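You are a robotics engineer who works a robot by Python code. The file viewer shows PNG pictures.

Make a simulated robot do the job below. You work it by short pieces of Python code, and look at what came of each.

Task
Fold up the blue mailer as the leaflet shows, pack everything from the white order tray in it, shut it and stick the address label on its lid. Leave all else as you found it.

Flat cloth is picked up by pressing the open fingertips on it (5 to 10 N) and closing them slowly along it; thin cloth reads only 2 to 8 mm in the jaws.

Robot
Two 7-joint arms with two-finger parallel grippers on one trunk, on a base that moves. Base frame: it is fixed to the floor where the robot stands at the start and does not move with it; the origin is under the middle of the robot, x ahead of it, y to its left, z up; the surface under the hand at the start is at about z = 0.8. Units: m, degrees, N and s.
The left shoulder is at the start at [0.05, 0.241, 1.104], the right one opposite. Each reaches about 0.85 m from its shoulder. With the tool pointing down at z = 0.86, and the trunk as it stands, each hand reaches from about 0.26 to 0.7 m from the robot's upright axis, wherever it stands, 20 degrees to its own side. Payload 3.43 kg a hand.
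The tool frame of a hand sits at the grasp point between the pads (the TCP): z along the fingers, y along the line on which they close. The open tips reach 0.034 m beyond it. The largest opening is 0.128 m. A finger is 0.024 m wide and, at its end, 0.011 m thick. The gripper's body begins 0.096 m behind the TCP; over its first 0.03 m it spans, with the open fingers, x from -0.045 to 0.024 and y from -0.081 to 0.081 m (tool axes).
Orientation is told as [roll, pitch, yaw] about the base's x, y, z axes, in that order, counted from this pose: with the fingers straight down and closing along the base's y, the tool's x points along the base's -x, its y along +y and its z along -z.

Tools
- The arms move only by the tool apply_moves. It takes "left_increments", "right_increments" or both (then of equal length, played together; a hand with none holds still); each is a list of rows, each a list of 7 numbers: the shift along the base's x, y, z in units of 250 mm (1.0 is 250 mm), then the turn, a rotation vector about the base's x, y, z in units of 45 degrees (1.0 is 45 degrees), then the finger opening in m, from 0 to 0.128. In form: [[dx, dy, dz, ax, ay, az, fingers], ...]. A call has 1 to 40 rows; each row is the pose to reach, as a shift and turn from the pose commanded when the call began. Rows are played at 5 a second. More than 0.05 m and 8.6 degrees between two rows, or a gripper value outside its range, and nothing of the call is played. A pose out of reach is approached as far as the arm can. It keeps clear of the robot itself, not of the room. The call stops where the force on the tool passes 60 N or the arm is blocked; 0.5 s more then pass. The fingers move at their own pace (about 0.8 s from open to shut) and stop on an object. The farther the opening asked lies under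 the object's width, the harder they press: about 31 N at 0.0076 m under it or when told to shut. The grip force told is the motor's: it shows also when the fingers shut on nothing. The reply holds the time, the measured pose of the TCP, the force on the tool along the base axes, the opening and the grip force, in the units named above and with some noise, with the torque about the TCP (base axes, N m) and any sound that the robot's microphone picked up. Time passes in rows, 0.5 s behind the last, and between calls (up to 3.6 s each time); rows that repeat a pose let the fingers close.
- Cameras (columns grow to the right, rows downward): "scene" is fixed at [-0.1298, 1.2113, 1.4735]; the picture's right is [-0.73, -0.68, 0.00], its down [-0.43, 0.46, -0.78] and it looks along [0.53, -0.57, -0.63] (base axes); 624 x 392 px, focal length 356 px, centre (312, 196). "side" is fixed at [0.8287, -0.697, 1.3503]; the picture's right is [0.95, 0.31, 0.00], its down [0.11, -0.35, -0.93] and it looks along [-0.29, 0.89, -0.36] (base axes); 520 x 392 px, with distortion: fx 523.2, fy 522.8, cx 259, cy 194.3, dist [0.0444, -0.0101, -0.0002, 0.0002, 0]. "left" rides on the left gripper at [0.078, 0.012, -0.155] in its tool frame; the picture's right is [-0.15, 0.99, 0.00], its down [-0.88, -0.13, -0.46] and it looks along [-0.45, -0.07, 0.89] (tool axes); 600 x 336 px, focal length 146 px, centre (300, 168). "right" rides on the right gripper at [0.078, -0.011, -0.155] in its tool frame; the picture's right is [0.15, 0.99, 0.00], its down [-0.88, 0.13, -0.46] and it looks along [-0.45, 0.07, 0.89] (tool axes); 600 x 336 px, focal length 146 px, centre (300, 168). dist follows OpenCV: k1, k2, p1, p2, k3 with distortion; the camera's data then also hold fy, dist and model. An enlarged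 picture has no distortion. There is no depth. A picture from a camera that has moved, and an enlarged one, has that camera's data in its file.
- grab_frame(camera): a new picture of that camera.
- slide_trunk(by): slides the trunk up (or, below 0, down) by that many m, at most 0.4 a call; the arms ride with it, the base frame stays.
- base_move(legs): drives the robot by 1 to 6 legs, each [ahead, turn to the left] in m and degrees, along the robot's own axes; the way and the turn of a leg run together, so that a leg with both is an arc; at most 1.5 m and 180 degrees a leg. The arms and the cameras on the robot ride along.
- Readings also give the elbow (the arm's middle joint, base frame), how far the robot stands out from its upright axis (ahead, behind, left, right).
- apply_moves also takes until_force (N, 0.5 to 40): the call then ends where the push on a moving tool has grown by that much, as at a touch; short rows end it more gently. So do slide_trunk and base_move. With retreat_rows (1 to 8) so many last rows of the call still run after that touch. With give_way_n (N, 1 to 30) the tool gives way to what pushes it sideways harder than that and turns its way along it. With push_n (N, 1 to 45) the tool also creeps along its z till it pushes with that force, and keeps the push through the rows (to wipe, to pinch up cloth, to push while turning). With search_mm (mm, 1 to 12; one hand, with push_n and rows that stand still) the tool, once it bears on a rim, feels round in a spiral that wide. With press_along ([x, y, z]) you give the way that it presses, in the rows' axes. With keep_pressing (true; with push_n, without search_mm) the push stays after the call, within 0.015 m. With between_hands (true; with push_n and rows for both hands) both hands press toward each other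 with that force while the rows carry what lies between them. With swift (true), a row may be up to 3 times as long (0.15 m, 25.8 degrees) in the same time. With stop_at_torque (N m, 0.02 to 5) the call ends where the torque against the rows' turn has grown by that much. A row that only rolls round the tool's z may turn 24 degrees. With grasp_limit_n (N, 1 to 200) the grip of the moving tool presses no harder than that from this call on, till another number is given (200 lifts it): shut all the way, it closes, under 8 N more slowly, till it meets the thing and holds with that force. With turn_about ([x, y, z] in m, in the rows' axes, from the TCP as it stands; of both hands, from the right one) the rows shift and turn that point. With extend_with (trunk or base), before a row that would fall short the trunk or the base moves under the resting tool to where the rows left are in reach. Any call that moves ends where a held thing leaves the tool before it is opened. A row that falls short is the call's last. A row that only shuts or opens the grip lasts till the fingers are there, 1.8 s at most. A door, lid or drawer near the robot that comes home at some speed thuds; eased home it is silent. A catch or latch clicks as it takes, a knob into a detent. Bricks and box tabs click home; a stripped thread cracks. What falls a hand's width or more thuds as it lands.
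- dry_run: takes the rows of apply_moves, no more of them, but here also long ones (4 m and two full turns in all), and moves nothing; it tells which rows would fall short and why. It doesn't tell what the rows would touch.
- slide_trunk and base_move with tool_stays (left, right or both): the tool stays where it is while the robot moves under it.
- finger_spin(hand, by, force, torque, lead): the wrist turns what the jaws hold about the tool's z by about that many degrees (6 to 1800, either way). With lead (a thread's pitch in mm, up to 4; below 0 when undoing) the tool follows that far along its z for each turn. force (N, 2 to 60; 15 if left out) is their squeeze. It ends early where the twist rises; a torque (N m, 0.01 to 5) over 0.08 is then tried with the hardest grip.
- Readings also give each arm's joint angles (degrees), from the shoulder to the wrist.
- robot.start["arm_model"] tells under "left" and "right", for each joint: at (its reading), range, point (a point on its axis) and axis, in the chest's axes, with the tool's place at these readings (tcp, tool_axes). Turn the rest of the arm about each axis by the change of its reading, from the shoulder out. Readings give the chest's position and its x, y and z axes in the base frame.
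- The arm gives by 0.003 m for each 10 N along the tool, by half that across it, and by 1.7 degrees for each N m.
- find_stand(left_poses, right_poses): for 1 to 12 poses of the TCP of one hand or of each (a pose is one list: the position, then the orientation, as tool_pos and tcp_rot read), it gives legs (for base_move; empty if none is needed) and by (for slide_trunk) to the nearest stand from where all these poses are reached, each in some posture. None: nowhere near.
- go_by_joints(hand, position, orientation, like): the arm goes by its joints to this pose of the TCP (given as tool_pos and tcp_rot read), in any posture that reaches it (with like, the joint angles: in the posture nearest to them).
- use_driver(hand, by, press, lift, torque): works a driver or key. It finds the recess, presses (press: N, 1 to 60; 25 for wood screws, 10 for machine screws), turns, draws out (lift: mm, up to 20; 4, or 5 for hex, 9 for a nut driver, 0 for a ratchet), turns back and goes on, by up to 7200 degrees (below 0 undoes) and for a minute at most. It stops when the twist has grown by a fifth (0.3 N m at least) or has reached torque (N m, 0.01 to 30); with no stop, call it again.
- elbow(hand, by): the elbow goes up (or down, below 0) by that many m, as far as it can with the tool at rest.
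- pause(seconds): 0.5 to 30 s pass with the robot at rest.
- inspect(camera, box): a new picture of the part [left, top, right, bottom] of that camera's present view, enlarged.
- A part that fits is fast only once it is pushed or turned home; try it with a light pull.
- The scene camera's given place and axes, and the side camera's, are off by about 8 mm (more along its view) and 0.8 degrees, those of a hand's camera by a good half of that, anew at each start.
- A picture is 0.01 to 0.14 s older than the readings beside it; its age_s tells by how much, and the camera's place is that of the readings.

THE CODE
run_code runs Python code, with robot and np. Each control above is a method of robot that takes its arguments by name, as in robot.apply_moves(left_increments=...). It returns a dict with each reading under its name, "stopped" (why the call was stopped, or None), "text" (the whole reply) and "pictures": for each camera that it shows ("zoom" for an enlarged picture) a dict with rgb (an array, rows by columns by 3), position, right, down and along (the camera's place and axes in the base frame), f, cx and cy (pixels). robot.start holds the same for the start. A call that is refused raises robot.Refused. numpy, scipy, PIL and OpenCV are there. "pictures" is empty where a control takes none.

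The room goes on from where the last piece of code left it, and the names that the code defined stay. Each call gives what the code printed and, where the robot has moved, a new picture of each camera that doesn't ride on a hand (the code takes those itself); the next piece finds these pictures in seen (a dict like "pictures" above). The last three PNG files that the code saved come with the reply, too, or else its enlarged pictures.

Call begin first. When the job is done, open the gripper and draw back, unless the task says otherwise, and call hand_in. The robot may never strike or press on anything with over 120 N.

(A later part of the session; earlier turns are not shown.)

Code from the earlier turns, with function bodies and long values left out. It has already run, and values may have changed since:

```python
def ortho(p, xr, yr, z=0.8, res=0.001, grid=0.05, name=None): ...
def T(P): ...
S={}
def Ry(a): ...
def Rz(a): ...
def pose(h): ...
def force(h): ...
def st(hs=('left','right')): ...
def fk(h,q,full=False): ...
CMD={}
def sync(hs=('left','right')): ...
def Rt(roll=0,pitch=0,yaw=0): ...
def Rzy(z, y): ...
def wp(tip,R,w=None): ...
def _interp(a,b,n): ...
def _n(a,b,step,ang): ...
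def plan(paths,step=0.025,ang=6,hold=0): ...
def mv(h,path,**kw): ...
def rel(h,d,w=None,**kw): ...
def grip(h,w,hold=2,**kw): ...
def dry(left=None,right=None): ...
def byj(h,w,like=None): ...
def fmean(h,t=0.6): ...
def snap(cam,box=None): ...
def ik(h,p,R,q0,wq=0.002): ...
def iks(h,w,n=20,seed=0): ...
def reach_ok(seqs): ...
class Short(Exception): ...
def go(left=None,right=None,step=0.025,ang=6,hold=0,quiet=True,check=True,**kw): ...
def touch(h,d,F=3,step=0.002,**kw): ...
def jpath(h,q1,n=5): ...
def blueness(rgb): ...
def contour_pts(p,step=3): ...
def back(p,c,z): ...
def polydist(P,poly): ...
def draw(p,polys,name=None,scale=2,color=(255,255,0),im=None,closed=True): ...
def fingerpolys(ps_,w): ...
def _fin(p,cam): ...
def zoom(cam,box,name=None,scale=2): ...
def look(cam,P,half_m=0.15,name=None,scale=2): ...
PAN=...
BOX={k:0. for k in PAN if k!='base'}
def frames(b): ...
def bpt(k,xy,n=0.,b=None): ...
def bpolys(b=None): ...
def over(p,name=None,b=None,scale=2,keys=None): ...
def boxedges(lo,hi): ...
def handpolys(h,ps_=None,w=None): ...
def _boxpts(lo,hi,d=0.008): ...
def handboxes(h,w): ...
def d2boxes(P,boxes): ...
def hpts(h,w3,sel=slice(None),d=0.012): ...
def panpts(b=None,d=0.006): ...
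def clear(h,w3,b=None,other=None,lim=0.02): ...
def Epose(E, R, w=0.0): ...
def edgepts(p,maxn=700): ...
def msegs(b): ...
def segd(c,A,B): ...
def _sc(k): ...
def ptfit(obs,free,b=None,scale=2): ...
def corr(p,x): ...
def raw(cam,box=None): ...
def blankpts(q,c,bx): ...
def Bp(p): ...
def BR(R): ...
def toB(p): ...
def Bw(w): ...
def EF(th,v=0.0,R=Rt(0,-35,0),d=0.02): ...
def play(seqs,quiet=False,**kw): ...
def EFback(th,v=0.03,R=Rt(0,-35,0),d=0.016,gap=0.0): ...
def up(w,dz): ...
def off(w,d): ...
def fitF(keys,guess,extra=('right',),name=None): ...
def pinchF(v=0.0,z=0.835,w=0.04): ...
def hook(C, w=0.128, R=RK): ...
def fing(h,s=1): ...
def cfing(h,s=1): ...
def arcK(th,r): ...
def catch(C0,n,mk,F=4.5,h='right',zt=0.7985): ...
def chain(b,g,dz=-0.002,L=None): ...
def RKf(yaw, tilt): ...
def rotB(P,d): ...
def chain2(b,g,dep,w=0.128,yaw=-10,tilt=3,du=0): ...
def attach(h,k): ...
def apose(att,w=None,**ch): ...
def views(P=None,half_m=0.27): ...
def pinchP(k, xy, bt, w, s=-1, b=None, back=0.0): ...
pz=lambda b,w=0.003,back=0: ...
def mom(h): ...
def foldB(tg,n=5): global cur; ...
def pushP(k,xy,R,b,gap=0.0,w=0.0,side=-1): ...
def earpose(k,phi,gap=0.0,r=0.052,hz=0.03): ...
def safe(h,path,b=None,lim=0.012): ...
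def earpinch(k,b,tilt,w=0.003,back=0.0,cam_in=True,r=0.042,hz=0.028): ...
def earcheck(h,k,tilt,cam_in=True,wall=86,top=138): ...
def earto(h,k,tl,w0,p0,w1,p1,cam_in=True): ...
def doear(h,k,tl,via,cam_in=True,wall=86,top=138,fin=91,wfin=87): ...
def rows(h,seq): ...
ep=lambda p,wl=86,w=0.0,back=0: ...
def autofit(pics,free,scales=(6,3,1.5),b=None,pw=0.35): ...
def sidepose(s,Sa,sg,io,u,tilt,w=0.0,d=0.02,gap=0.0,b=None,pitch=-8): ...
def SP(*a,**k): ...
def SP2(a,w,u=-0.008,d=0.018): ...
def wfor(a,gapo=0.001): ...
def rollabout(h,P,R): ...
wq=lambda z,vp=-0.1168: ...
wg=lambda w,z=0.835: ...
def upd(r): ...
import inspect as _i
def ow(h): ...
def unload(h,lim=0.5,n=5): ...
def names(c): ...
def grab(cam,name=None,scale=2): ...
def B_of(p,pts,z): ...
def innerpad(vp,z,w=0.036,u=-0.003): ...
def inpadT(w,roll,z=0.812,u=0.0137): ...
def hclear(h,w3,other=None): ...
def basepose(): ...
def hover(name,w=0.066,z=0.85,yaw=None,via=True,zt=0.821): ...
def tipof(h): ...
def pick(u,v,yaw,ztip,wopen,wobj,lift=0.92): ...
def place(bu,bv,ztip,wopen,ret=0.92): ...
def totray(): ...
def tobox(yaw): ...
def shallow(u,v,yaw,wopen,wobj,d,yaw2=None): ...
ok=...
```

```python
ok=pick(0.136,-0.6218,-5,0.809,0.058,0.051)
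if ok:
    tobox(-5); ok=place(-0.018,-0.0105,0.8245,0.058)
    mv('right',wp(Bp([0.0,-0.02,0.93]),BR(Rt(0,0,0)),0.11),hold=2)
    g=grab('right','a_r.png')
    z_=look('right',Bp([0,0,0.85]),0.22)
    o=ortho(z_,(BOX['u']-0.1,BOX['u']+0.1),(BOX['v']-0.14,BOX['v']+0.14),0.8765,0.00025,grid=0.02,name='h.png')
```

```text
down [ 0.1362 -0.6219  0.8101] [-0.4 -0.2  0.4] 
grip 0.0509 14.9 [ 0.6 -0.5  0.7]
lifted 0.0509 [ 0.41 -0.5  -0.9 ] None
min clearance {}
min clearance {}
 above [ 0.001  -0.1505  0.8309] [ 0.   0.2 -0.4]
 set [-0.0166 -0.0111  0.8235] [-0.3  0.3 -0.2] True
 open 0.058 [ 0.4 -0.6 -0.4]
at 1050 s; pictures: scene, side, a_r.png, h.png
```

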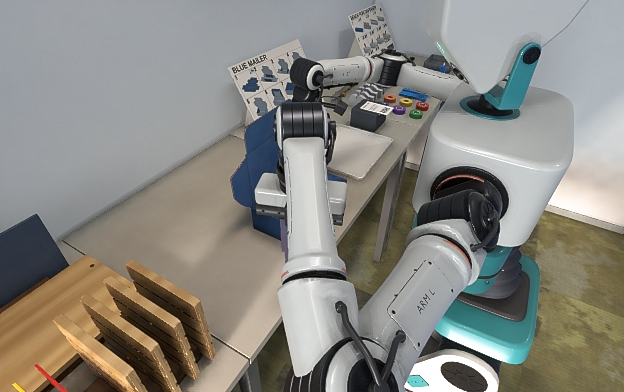

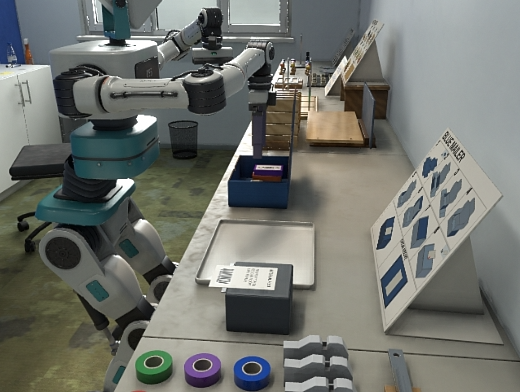

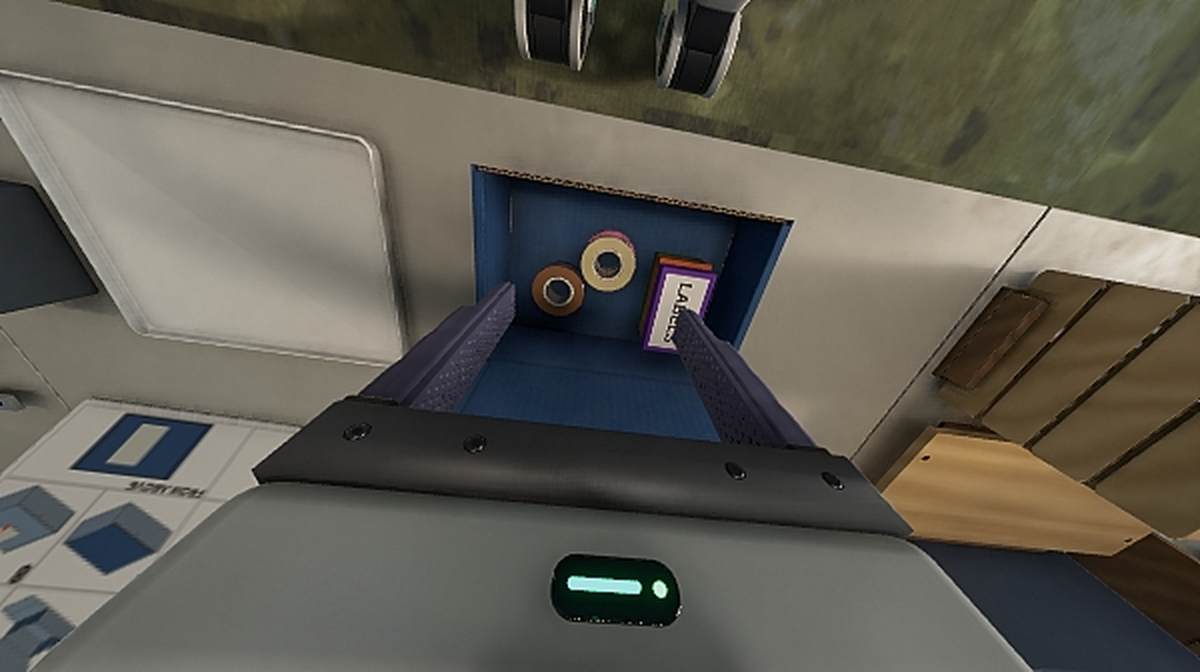

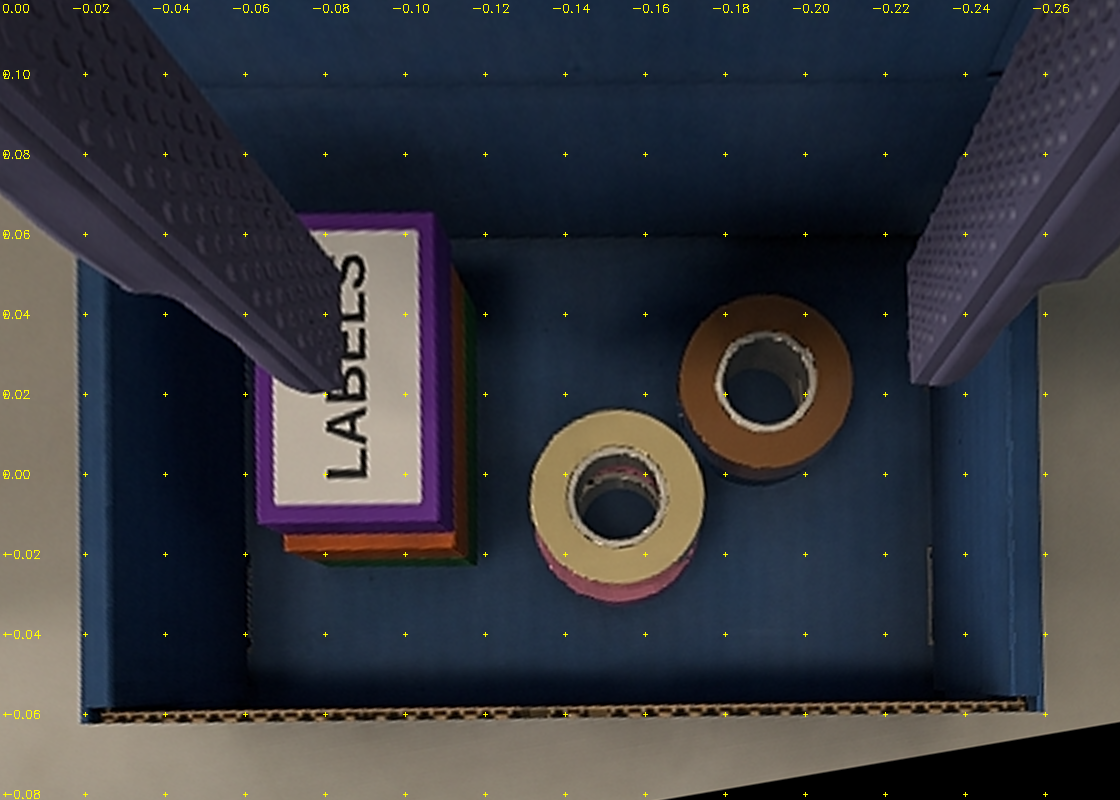

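```python
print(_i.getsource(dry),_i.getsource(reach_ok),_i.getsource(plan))
BOX.update(DR=2,DL=0,tuck=0,B=89,lid=0.5)
def PD(s,ang,w,bt=10,back=0.0,b=None):
    n='DL' if s>0 else 'DR'; bb=dict(b or BOX,**{n:ang})
    return pinchP(n,(0.245,s*0.130),bt,w,s,bb,back),bb
def PT(s,ang,w,back=0.0,b=None,bt=0):
    bb=dict(b or BOX,tuck=ang); return pinchP('tuck',(0.340,s*0.066),bt,w,s,bb,back),bb
pr=[wp([-0.01,-0.30,0.96],Rt(0,0,-40),0.04),wp([0.04,-0.42,0.98],Rt(0,30,-90),0.04),PD(-1,2,0.04,back=0.08)[0],PD(-1,2,0.04)[0]]
pl=[wp([-0.05,0.10,1.06],Rt(0,40,90),0.04),PT(1,0,0.04,back=0.09)[0],PT(1,0,0.04)[0]]
safe('right',pr); safe('left',pl)
def dryp(h,path):
    s_=plan({h:path},0.08,20,0)
    if len(s_[h])>40: s_={h:path}
    return robot.dry_run(**{h+'_increments':rows(h,[(a,b,c if c is not None else 0.0) for a,b,c in s_[h]])})['text'],len(s_[h])
print(dryp('right',pr+[PD(-1,a,0.0)[0] for a in range(20,141,20)]))
print(dryp('left',pl+[PT(1,a,0.0)[0] for a in range(20,121,20)]))
for a in (60,90,110,122,135):
    w_,bb=PD(-1,a,0.003,b=dict(BOX,tuck=88)); print(a,clear('right',w_,bb,other=PT(1,88,0.003)[0]))
for a in (0,60,90,112):
    w_,bb=PT(1,a,0.003); print(a,clear('left',w_,bb,other=PD(-1,2,0.003)[0],lim=0.05))
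```

```text
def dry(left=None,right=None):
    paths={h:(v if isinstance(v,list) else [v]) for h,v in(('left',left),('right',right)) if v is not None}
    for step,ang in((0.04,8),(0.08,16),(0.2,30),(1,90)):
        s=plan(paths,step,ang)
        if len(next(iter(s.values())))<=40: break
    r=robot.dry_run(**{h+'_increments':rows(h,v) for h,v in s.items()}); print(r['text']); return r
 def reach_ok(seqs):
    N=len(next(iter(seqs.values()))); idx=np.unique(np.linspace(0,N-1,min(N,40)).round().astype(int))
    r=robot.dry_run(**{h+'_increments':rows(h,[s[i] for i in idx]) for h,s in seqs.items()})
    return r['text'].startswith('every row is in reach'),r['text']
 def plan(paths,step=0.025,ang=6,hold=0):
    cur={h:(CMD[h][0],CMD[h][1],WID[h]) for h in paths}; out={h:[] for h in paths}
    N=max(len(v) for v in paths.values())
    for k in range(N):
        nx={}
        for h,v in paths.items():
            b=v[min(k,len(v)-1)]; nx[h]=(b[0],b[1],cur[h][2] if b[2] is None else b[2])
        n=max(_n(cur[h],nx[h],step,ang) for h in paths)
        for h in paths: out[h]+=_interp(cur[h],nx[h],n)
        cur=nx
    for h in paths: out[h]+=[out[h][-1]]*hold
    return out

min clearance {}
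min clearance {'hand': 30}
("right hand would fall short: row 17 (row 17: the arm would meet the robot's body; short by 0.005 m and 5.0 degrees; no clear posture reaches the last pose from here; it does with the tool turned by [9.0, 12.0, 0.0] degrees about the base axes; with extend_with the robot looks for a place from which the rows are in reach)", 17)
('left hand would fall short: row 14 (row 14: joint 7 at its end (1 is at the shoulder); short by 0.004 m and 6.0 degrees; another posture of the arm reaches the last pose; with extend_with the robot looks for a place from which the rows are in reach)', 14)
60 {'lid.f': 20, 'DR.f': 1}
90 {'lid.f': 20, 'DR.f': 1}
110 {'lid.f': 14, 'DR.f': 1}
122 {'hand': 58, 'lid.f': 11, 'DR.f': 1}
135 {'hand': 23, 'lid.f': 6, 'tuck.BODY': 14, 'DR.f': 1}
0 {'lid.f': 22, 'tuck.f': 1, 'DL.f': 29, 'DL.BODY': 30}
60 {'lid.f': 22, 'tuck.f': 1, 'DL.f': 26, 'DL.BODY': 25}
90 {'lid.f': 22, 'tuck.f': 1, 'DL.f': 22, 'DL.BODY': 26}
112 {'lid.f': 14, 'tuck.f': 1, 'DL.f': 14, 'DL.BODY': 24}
at 1050 s; pictures: scene, side
```

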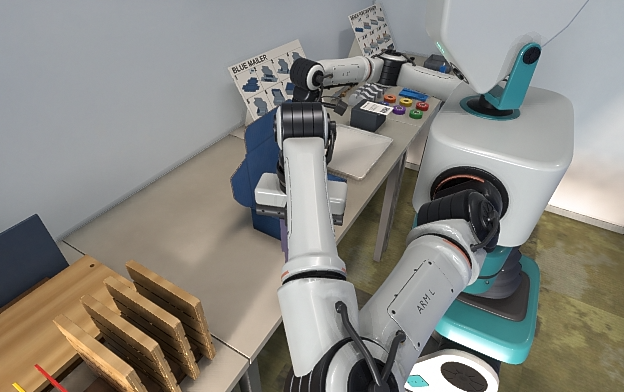

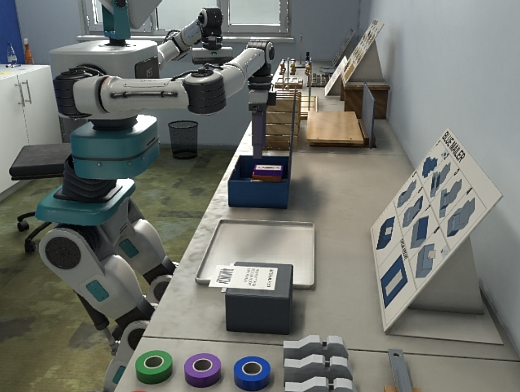

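```python
print(dryp('left',pl+[PT(1,a,0.0)[0] for a in (20,40,60,80,100,108,112,114)]))
mv('right',pr[:3],ang=7,grasp_limit_n=200)
mv('left',pl[:2],ang=7)
st()
V=views(); over(V[0],'a_side.png')
g=grab('right'); over(g,'a_r.png'); g2=grab('left'); over(g2,'a_l.png')
```

```text
('every row is in reach', 16)
left tcp [0.0982 0.0521 1.0628] tip [0.0987 0.0181 1.0629] rpy [ 118.8   89.7 -150.3] F [ 0.1 -0.1 -0.2] M [-0.   -0.01  0.02] w 0.0399 g 0.1 q [90, 57, -102, 69, 7, 78, -102]
right tcp [ 0.0972 -0.3815  0.9881] tip [ 0.0982 -0.3481  0.9822] rpy [ -3.8  80.  -95.6] F [-0.4 -0.6 -0.4] M [ 0.01  0.01 -0.03] w 0.0401 g 0.1 q [62, 55, -62, 68, -26, 78, -89]
at 1059 s; pictures: scene, side, a_side.png, a_r.png, a_l.png
```

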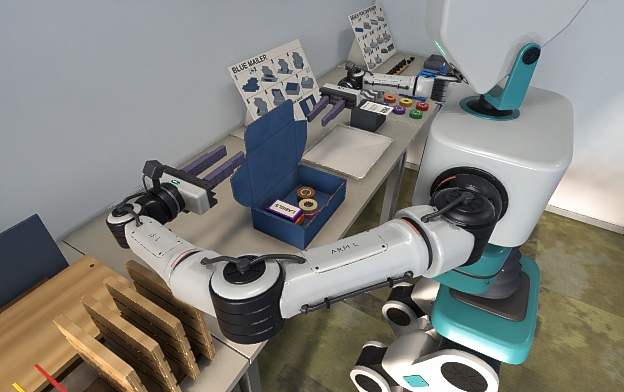

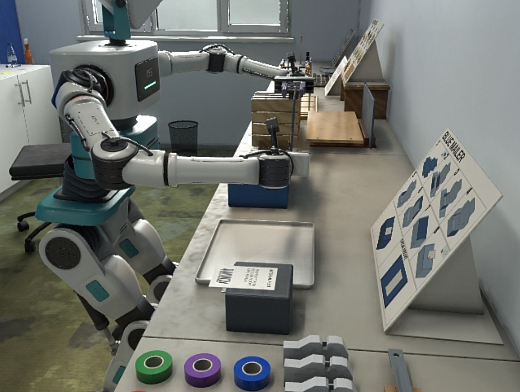

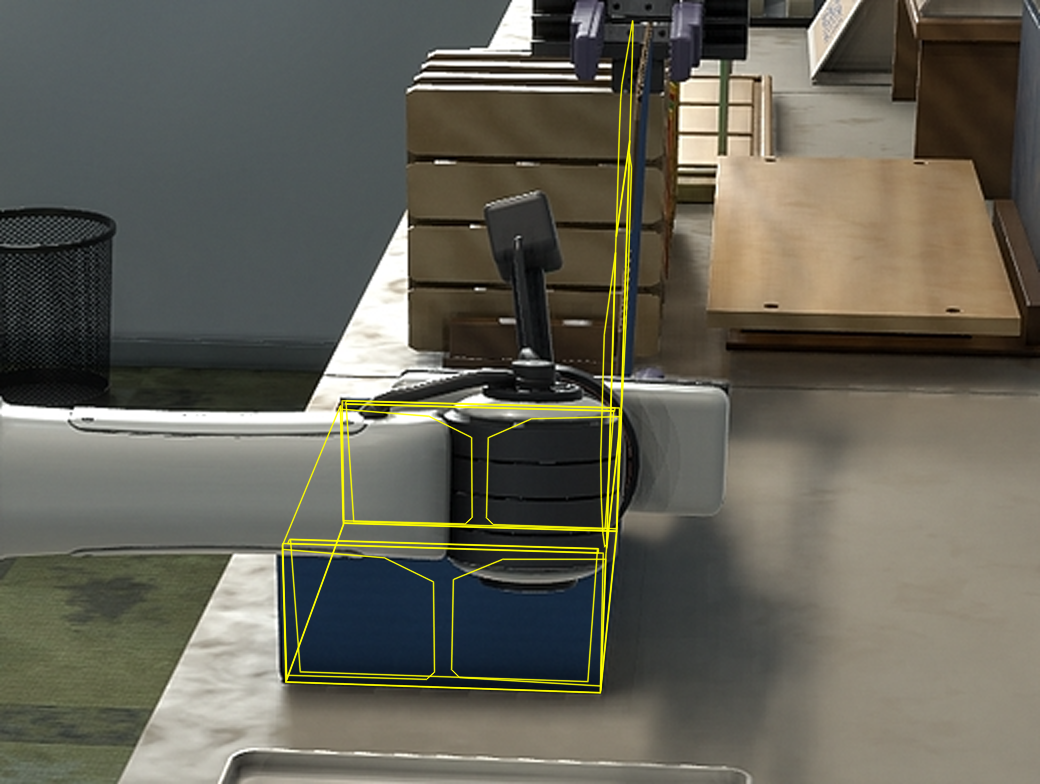

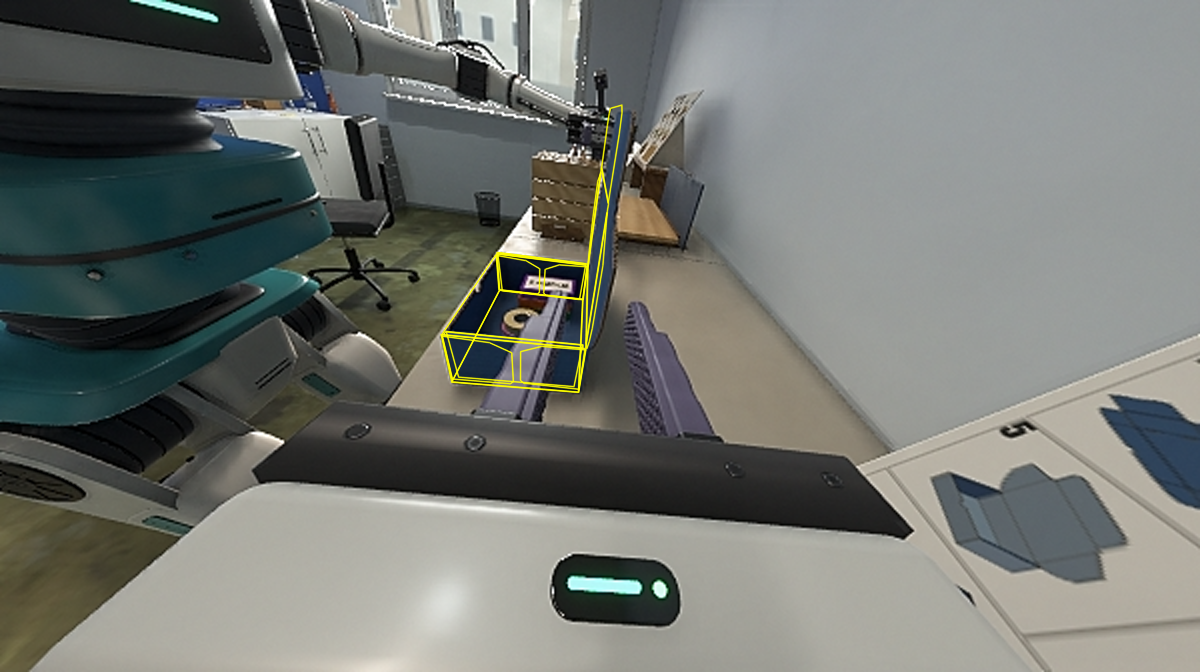

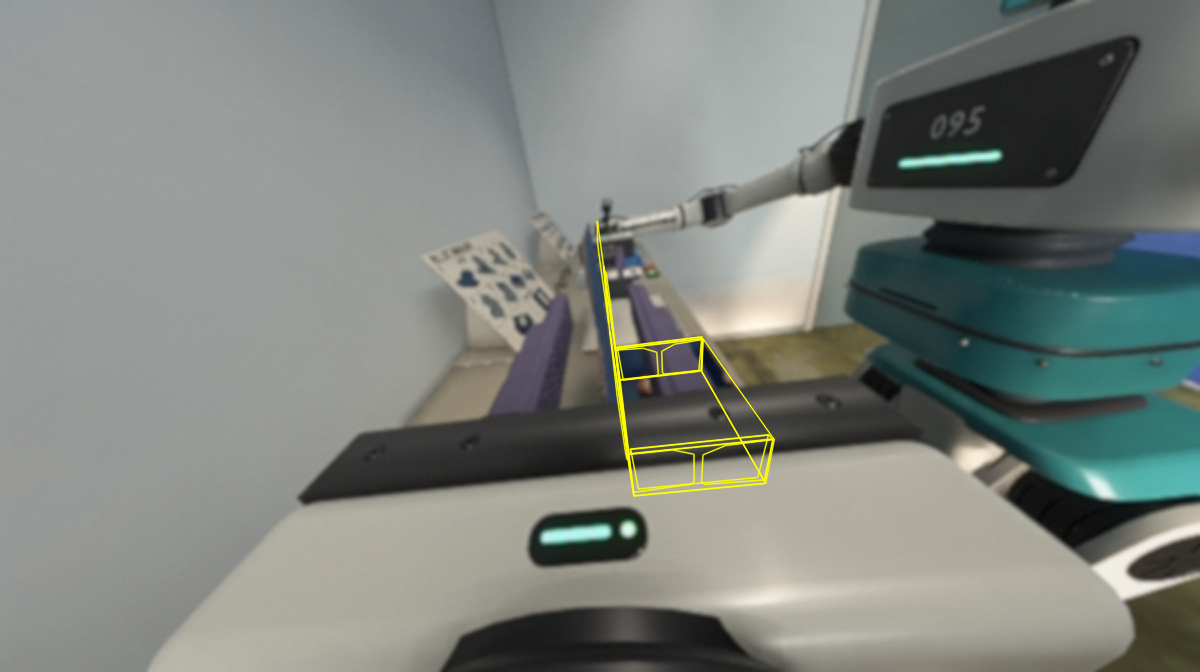

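```python
BOX.update(lid=-0.7,DR=1.5)
go(right=PD(-1,1.5,0.04)[0],left=PT(1,0,0.04)[0],step=0.012)
print(force('left').round(1),force('right').round(1))
grip('right',0.0,hold=4); grip('left',0.0,hold=4,grasp_limit_n=200)
st()
print('elbows',T(S['left_elbow']).round(3),T(S['right_elbow']).round(3))
```

```text
[ 0.8 -0.1  0.2] [ 0.4 -0.7 -0.3]
left tcp [ 0.1026 -0.0362  1.0634] tip [ 0.1031 -0.0702  1.0635] rpy [  96.    88.6 -173.2] F [0.2 0.5 0.2] M [ 0.   -0.03 -0.02] w 0.0019 g 30.9 q [88, 52, -99, 78, 7, 64, -101]
right tcp [ 0.1013 -0.3022  0.975 ] tip [ 0.1017 -0.2688  0.9691] rpy [  -9.2   79.9 -100.1] F [-0.4  0.2 -0.6] M [ 0.01 -0.05  0.01] w 0.0022 g 30.5 q [61, 49, -63, 74, -29, 68, -86]
elbows [-0.175  0.308  1.117] [-0.187 -0.625  1.03 ]
at 1064 s; pictures: scene, side
```

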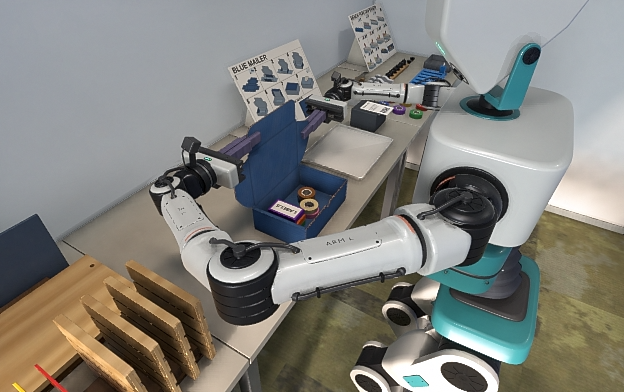

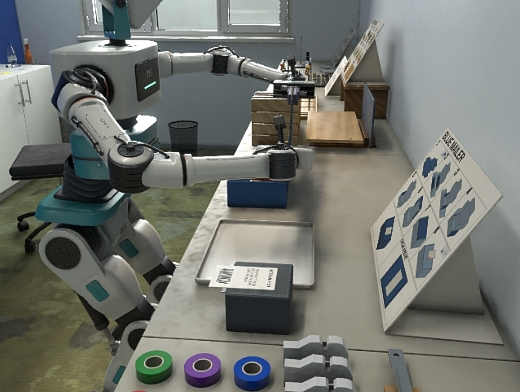

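```python
def creaseM(h,k,b):
    # moment about crease k from the wrench on hand h
    par,c,d,_=PAN[k]; Rp,tp=frames(b)[par]; P=Rp@np.array([*c,0.])+tp; ax=Rp@np.array([*d,0.])
    p_,_=pose(h); return -(mom(h)+np.cross(p_-P,force(h)))@ax
prev=0
for a in (10,20,35,50,65,80,92,100,108):
    seq=[PT(1,x,0.0)[0] for x in np.linspace(prev,a,4)[1:]]; prev=a
    r=mv('left',seq,step=0.01,ang=4,hold=2); BOX['tuck']=a
    print(a,'M %.3f'%creaseM('left','tuck',BOX),'FL',force('left').round(1),'FR',force('right').round(1),ow('left'),r['stopped'])
    if r['stopped'] or np.linalg.norm(force('left'))>12: break
g=grab('right'); over(g,'a_r.png')
V=views(); over(V[1],'a_scene.png')
```

```text
10 M 0.162 FL [-0.3  1.6 -0.2] FR [-0.4 -0.7  0.4] 0.0019 None
20 M 0.264 FL [-1.4  1.7  2.5] FR [ 0.7 -1.3 -0.3] 0.002 None
35 M 0.271 FL [-2.1  0.7  4.6] FR [ 0.2 -2.   0.1] 0.002 None
50 M 0.247 FL [-1.1  1.   3.1] FR [ 1.  -0.8  1. ] 0.002 None
65 M 0.221 FL [-1.1  1.5  1.9] FR [ 0.4 -1.1 -0.4] 0.0019 None
80 M 0.275 FL [-0.3  0.6  4.1] FR [ 0.6 -2.   0.6] 0.0019 None
92 M 0.183 FL [-0.5  1.3  2.7] FR [ 1.5 -1.5 -0.4] 0.0019 None
100 M 0.197 FL [-1.   2.5  2.7] FR [-0.8 -2.4 -0.2] 0.0019 None
108 M 0.205 FL [-1.4  2.   4.3] FR [ 0.6 -1.3 -0.4] 0.0019 None
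at 1076 s; pictures: scene, side, a_r.png, a_scene.png
```

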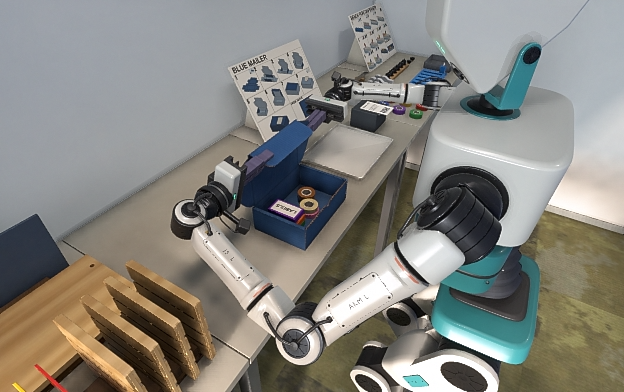

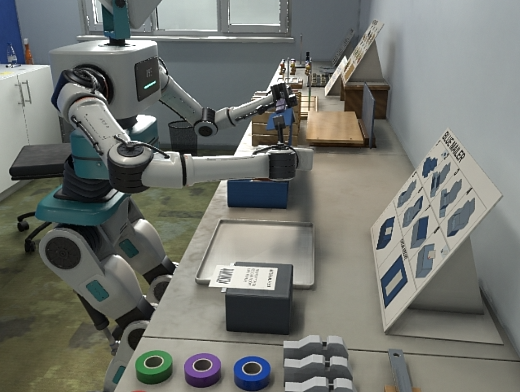

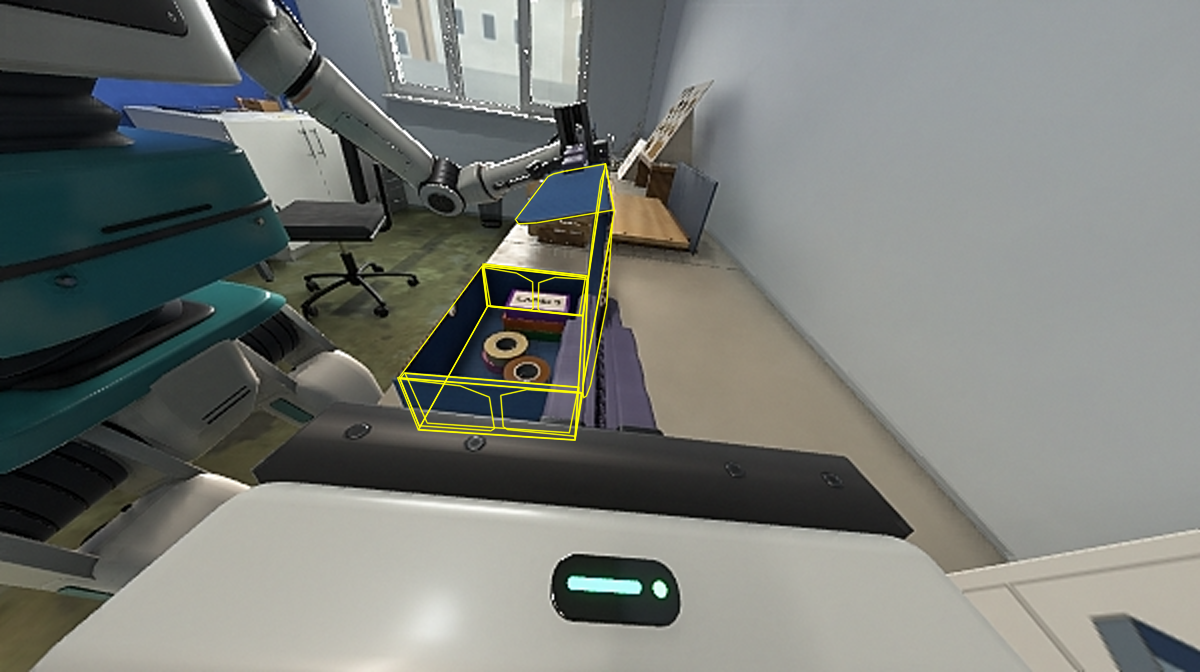

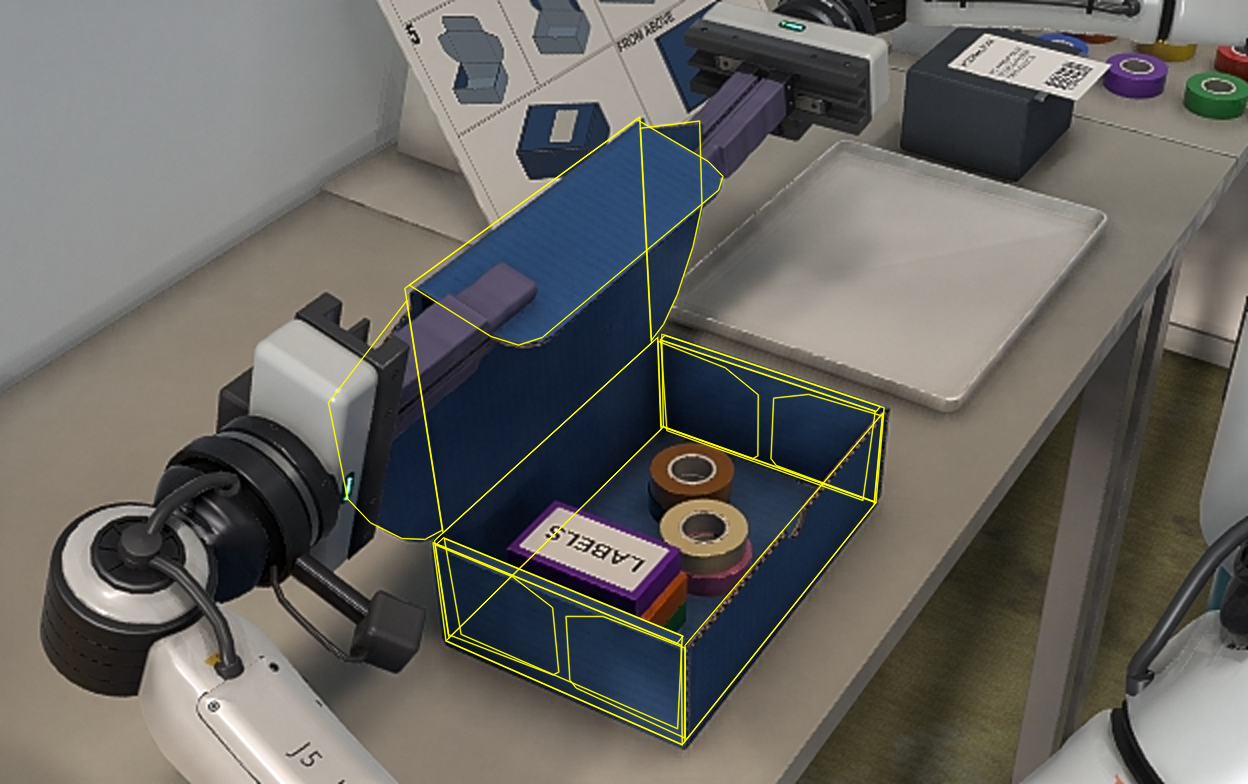

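```python
print('elbow',T(S['left_elbow']).round(3),S['left_joint angles'])
for a in (100,93,86,80):
    r=mv('left',PT(1,a,0.0)[0],step=0.01,ang=4,hold=4); BOX['tuck']=a
    Ms=[]
    for i in range(3): fmean('left',0.5); Ms.append(creaseM('left','tuck',BOX))
    print(a,'M %.3f'%np.mean(Ms),'FL',force('left').round(1),'elbow',T(S['left_elbow']).round(3))
st()
```

```text
elbow [-0.214  0.229  0.916] [34.0, 29.9, -12.2, 85.5, -59.3, 81.1, -172.3]
100 M 0.104 FL [1.2 0.5 2.4] elbow [-0.215  0.236  0.918]
93 M 0.062 FL [1.5 2.1 2.7] elbow [-0.215  0.239  0.922]
86 M 0.056 FL [0.1 0.7 1.6] elbow [-0.21   0.245  0.925]
80 M 0.036 FL [0.6 1.1 1. ] elbow [-0.212  0.245  0.926]
left tcp [ 0.0679 -0.038   1.0356] tip [ 0.0686 -0.072   1.0356] rpy [-90.   11.4   1.1] F [0.6 1.1 1. ] M [ 0.14 -0.    0.08] w 0.0019 g 30.9 q [36, 34, -16, 87, -55, 78, -144]
right tcp [ 0.1012 -0.3028  0.9751] tip [ 0.1016 -0.2694  0.9691] rpy [ -8.3  79.8 -99.2] F [-0.4 -1.9  0. ] M [-0.   -0.16  0.02] w 0.0022 g 31.4 q [61, 49, -63, 74, -29, 68, -86]
at 1088 s; pictures: scene, side
```

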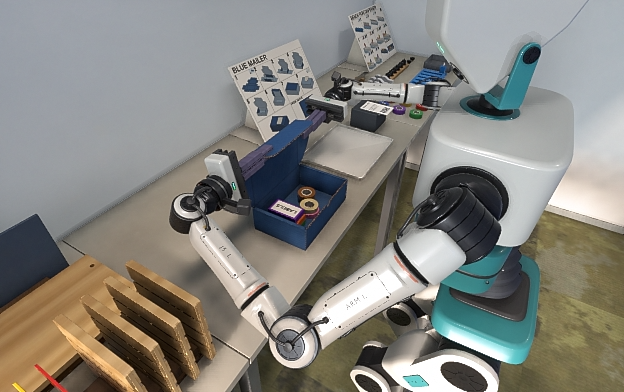

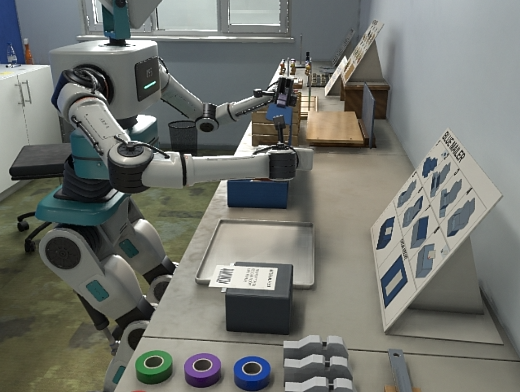

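```python
def foldD(h,s,angs,start,n_avg=1,bt=10):
    prev=start; k='DL' if s>0 else 'DR'; o='left' if h=='right' else 'right'
    for a in angs:
        n=max(1,int(abs(a-prev)/5)); seq=[PD(s,x,0.0,bt=bt)[0] for x in np.linspace(prev,a,n+1)[1:]]; prev=a
        r=mv(h,seq,step=0.01,ang=5,hold=3); BOX[k]=a
        Ms=[creaseM(h,k,BOX)]
        for i in range(n_avg-1): fmean(h,0.5); Ms.append(creaseM(h,k,BOX))
        print(a,'M %.3f'%np.mean(Ms),'F',force(h).round(1),'Fo',force(o).round(1),ow(h),'elbow',T(S[h+'_elbow']).round(2),r['stopped'] or '')
        if r['stopped'] or np.linalg.norm(force(h))>12: return False
    return True
ok=foldD('right',-1,(20,45,70,95,110,125),1.5)
if ok: foldD('right',-1,(110,100,92,85),125,n_avg=3)
V=views(); over(V[1],'a_scene.png'); g=grab('right'); over(g,'a_r.png')
```

```text
20 M 0.113 F [-0.5 -2.4  0.1] Fo [0.2 3.2 1. ] 0.0022 elbow [-0.25 -0.67  1.04] 
45 M 0.145 F [ 0.7 -3.4 -0.5] Fo [0.3 3.2 0.1] 0.0022 elbow [-0.27 -0.69  1.1 ] 
70 M 0.060 F [-0.2 -2.4 -0.6] Fo [-0.6  3.9  0.7] 0.0022 elbow [-0.18 -0.64  1.1 ] 
95 M 0.070 F [ 0.5 -2.9 -0.2] Fo [-1.2  3.   0.9] 0.0022 elbow [-0.1  -0.51  1.06] 
110 M 0.060 F [ 1.9 -2.1  0.8] Fo [-0.7  3.5 -0.2] 0.0022 elbow [-0.17 -0.43  0.9 ] 
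125 M 0.137 F [ 1.6 -3.7  0.1] Fo [-1.4  3.4  1.4] 0.0022 elbow [-0.2  -0.34  0.88] 
110 M 0.036 F [ 0.2 -2.4  0.7] Fo [-0.2  2.5  0.4] 0.0022 elbow [-0.25 -0.38  0.84] 
100 M 0.062 F [-0.1 -3.5 -0.1] Fo [0.2 2.9 0.8] 0.0022 elbow [-0.26 -0.42  0.84] 
92 M 0.009 F [ 0.7 -3.2  0.5] Fo [-0.4  4.   1.1] 0.0022 elbow [-0.27 -0.46  0.84] 
85 M -0.023 F [-0.4 -2.8 -0.2] Fo [-0.7  3.8  0.7] 0.0022 elbow [-0.28 -0.5   0.85]
at 1106 s; pictures: scene, side, a_scene.png, a_r.png
```

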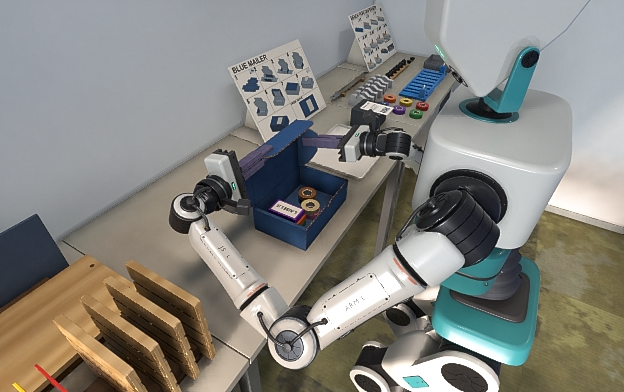

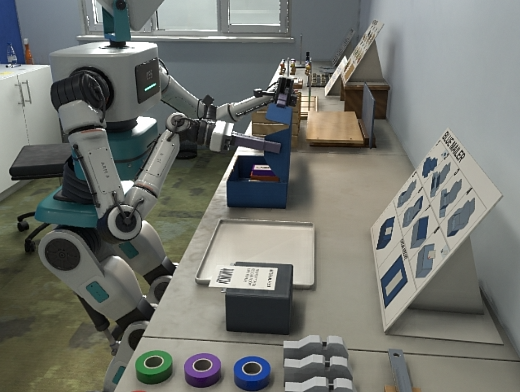

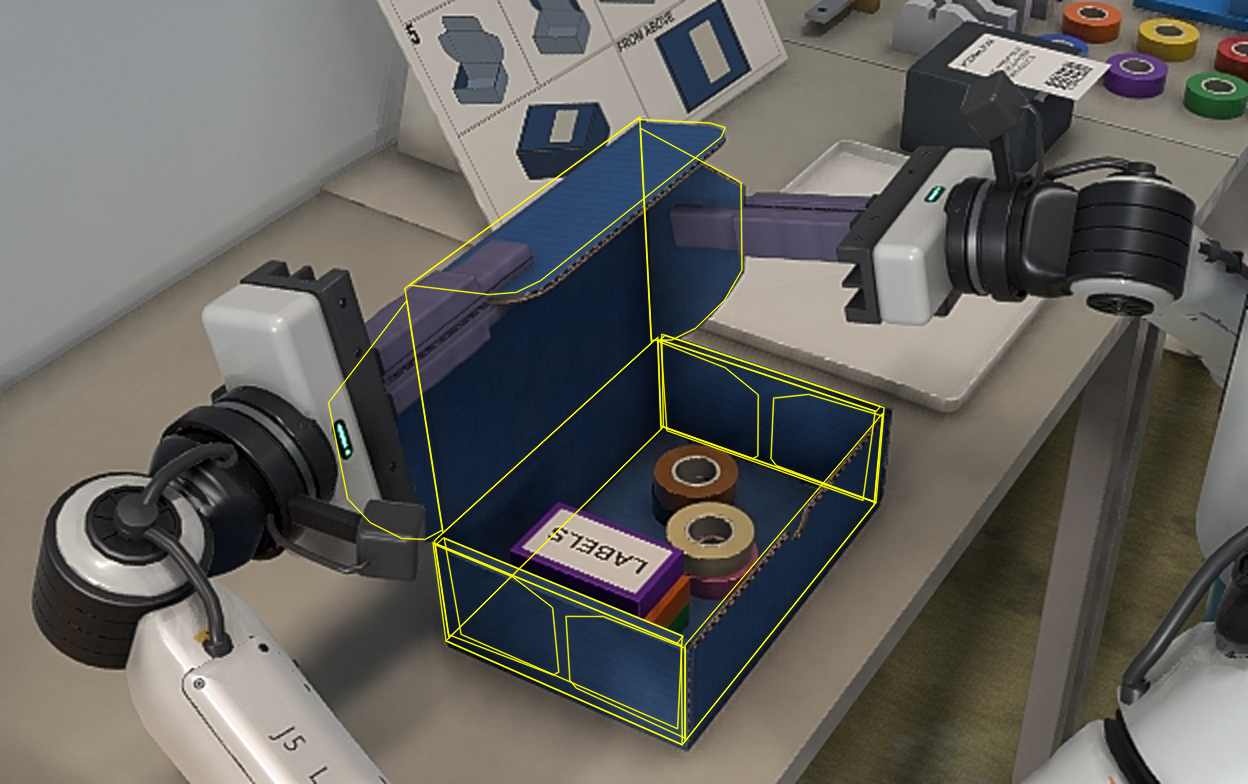

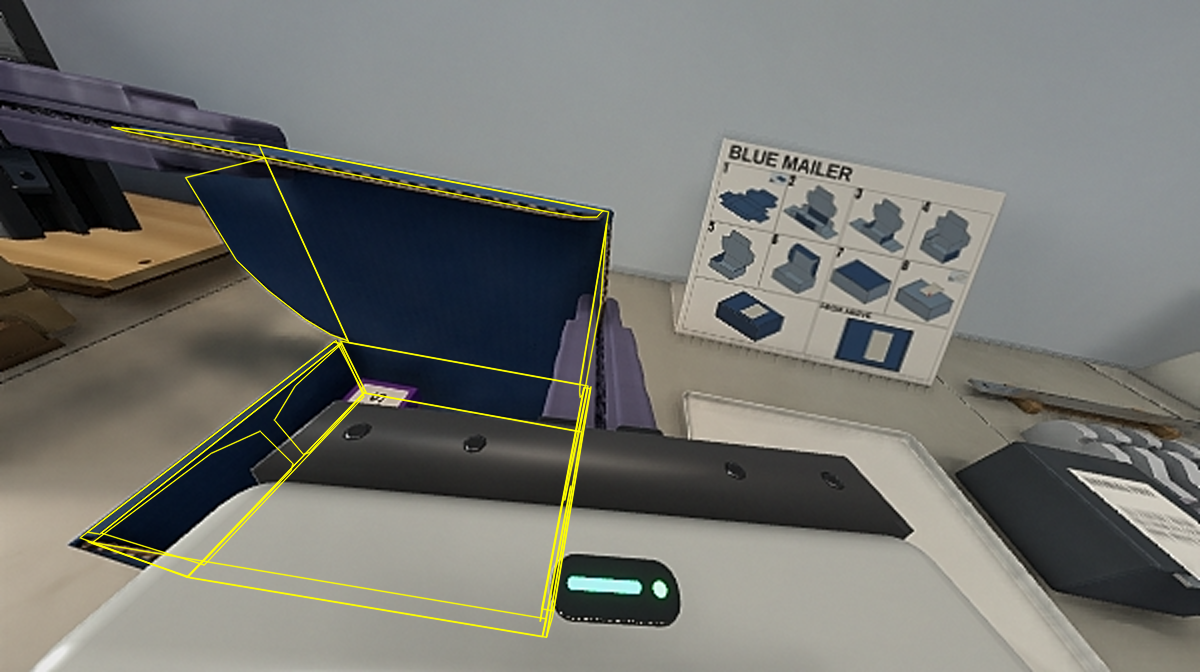

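```python
ok=foldD('right',-1,(100,),85)
ok=foldD('right',-1,(93,),100)
grip('right',0.02,hold=3)
z_=zoom('right',[270,95,330,200],'a_r0.png')
w_=PD(-1,93,0.03,back=0.06)[0]; mv('right',w_,step=0.01)
g=grab('right'); over(g,'a_r.png')
zLeaf=look('right',[0.33,-0.55,0.88],0.19,'leaf.png',scale=3)
print('elbow',T(S['right_elbow']).round(3)); st()
```

```text
100 M 0.020 F [ 0.2 -4.5  1.1] Fo [-1.6  3.8  0.3] 0.0022 elbow [-0.26 -0.42  0.84] 
93 M 0.084 F [ 0.3 -3.8  1.1] Fo [-0.3  2.7  0.1] 0.0022 elbow [-0.27 -0.46  0.84] 
elbow [-0.287 -0.447  0.829]
left tcp [ 0.0667 -0.038   1.0352] tip [ 0.0671 -0.072   1.0351] rpy [-89.8  11.4   0.7] F [-0.8  1.6  0.3] M [ 0.09 -0.01 -0.08] w 0.0019 g 31.1 q [37, 34, -16, 87, -55, 78, -143]
right tcp [-0.012  -0.2415  0.9863] tip [ 0.0213 -0.2428  0.9796] rpy [-1.000e-01  7.870e+01  1.775e+02] F [-0.5 -1.   0. ] M [-0.04 -0.04  0.03] w 0.0302 g 0.0 q [16, 12, -60, 142, -48, -93, -136]
at 1111 s; pictures: scene, side, a_r0.png, a_r.png, leaf.png
```

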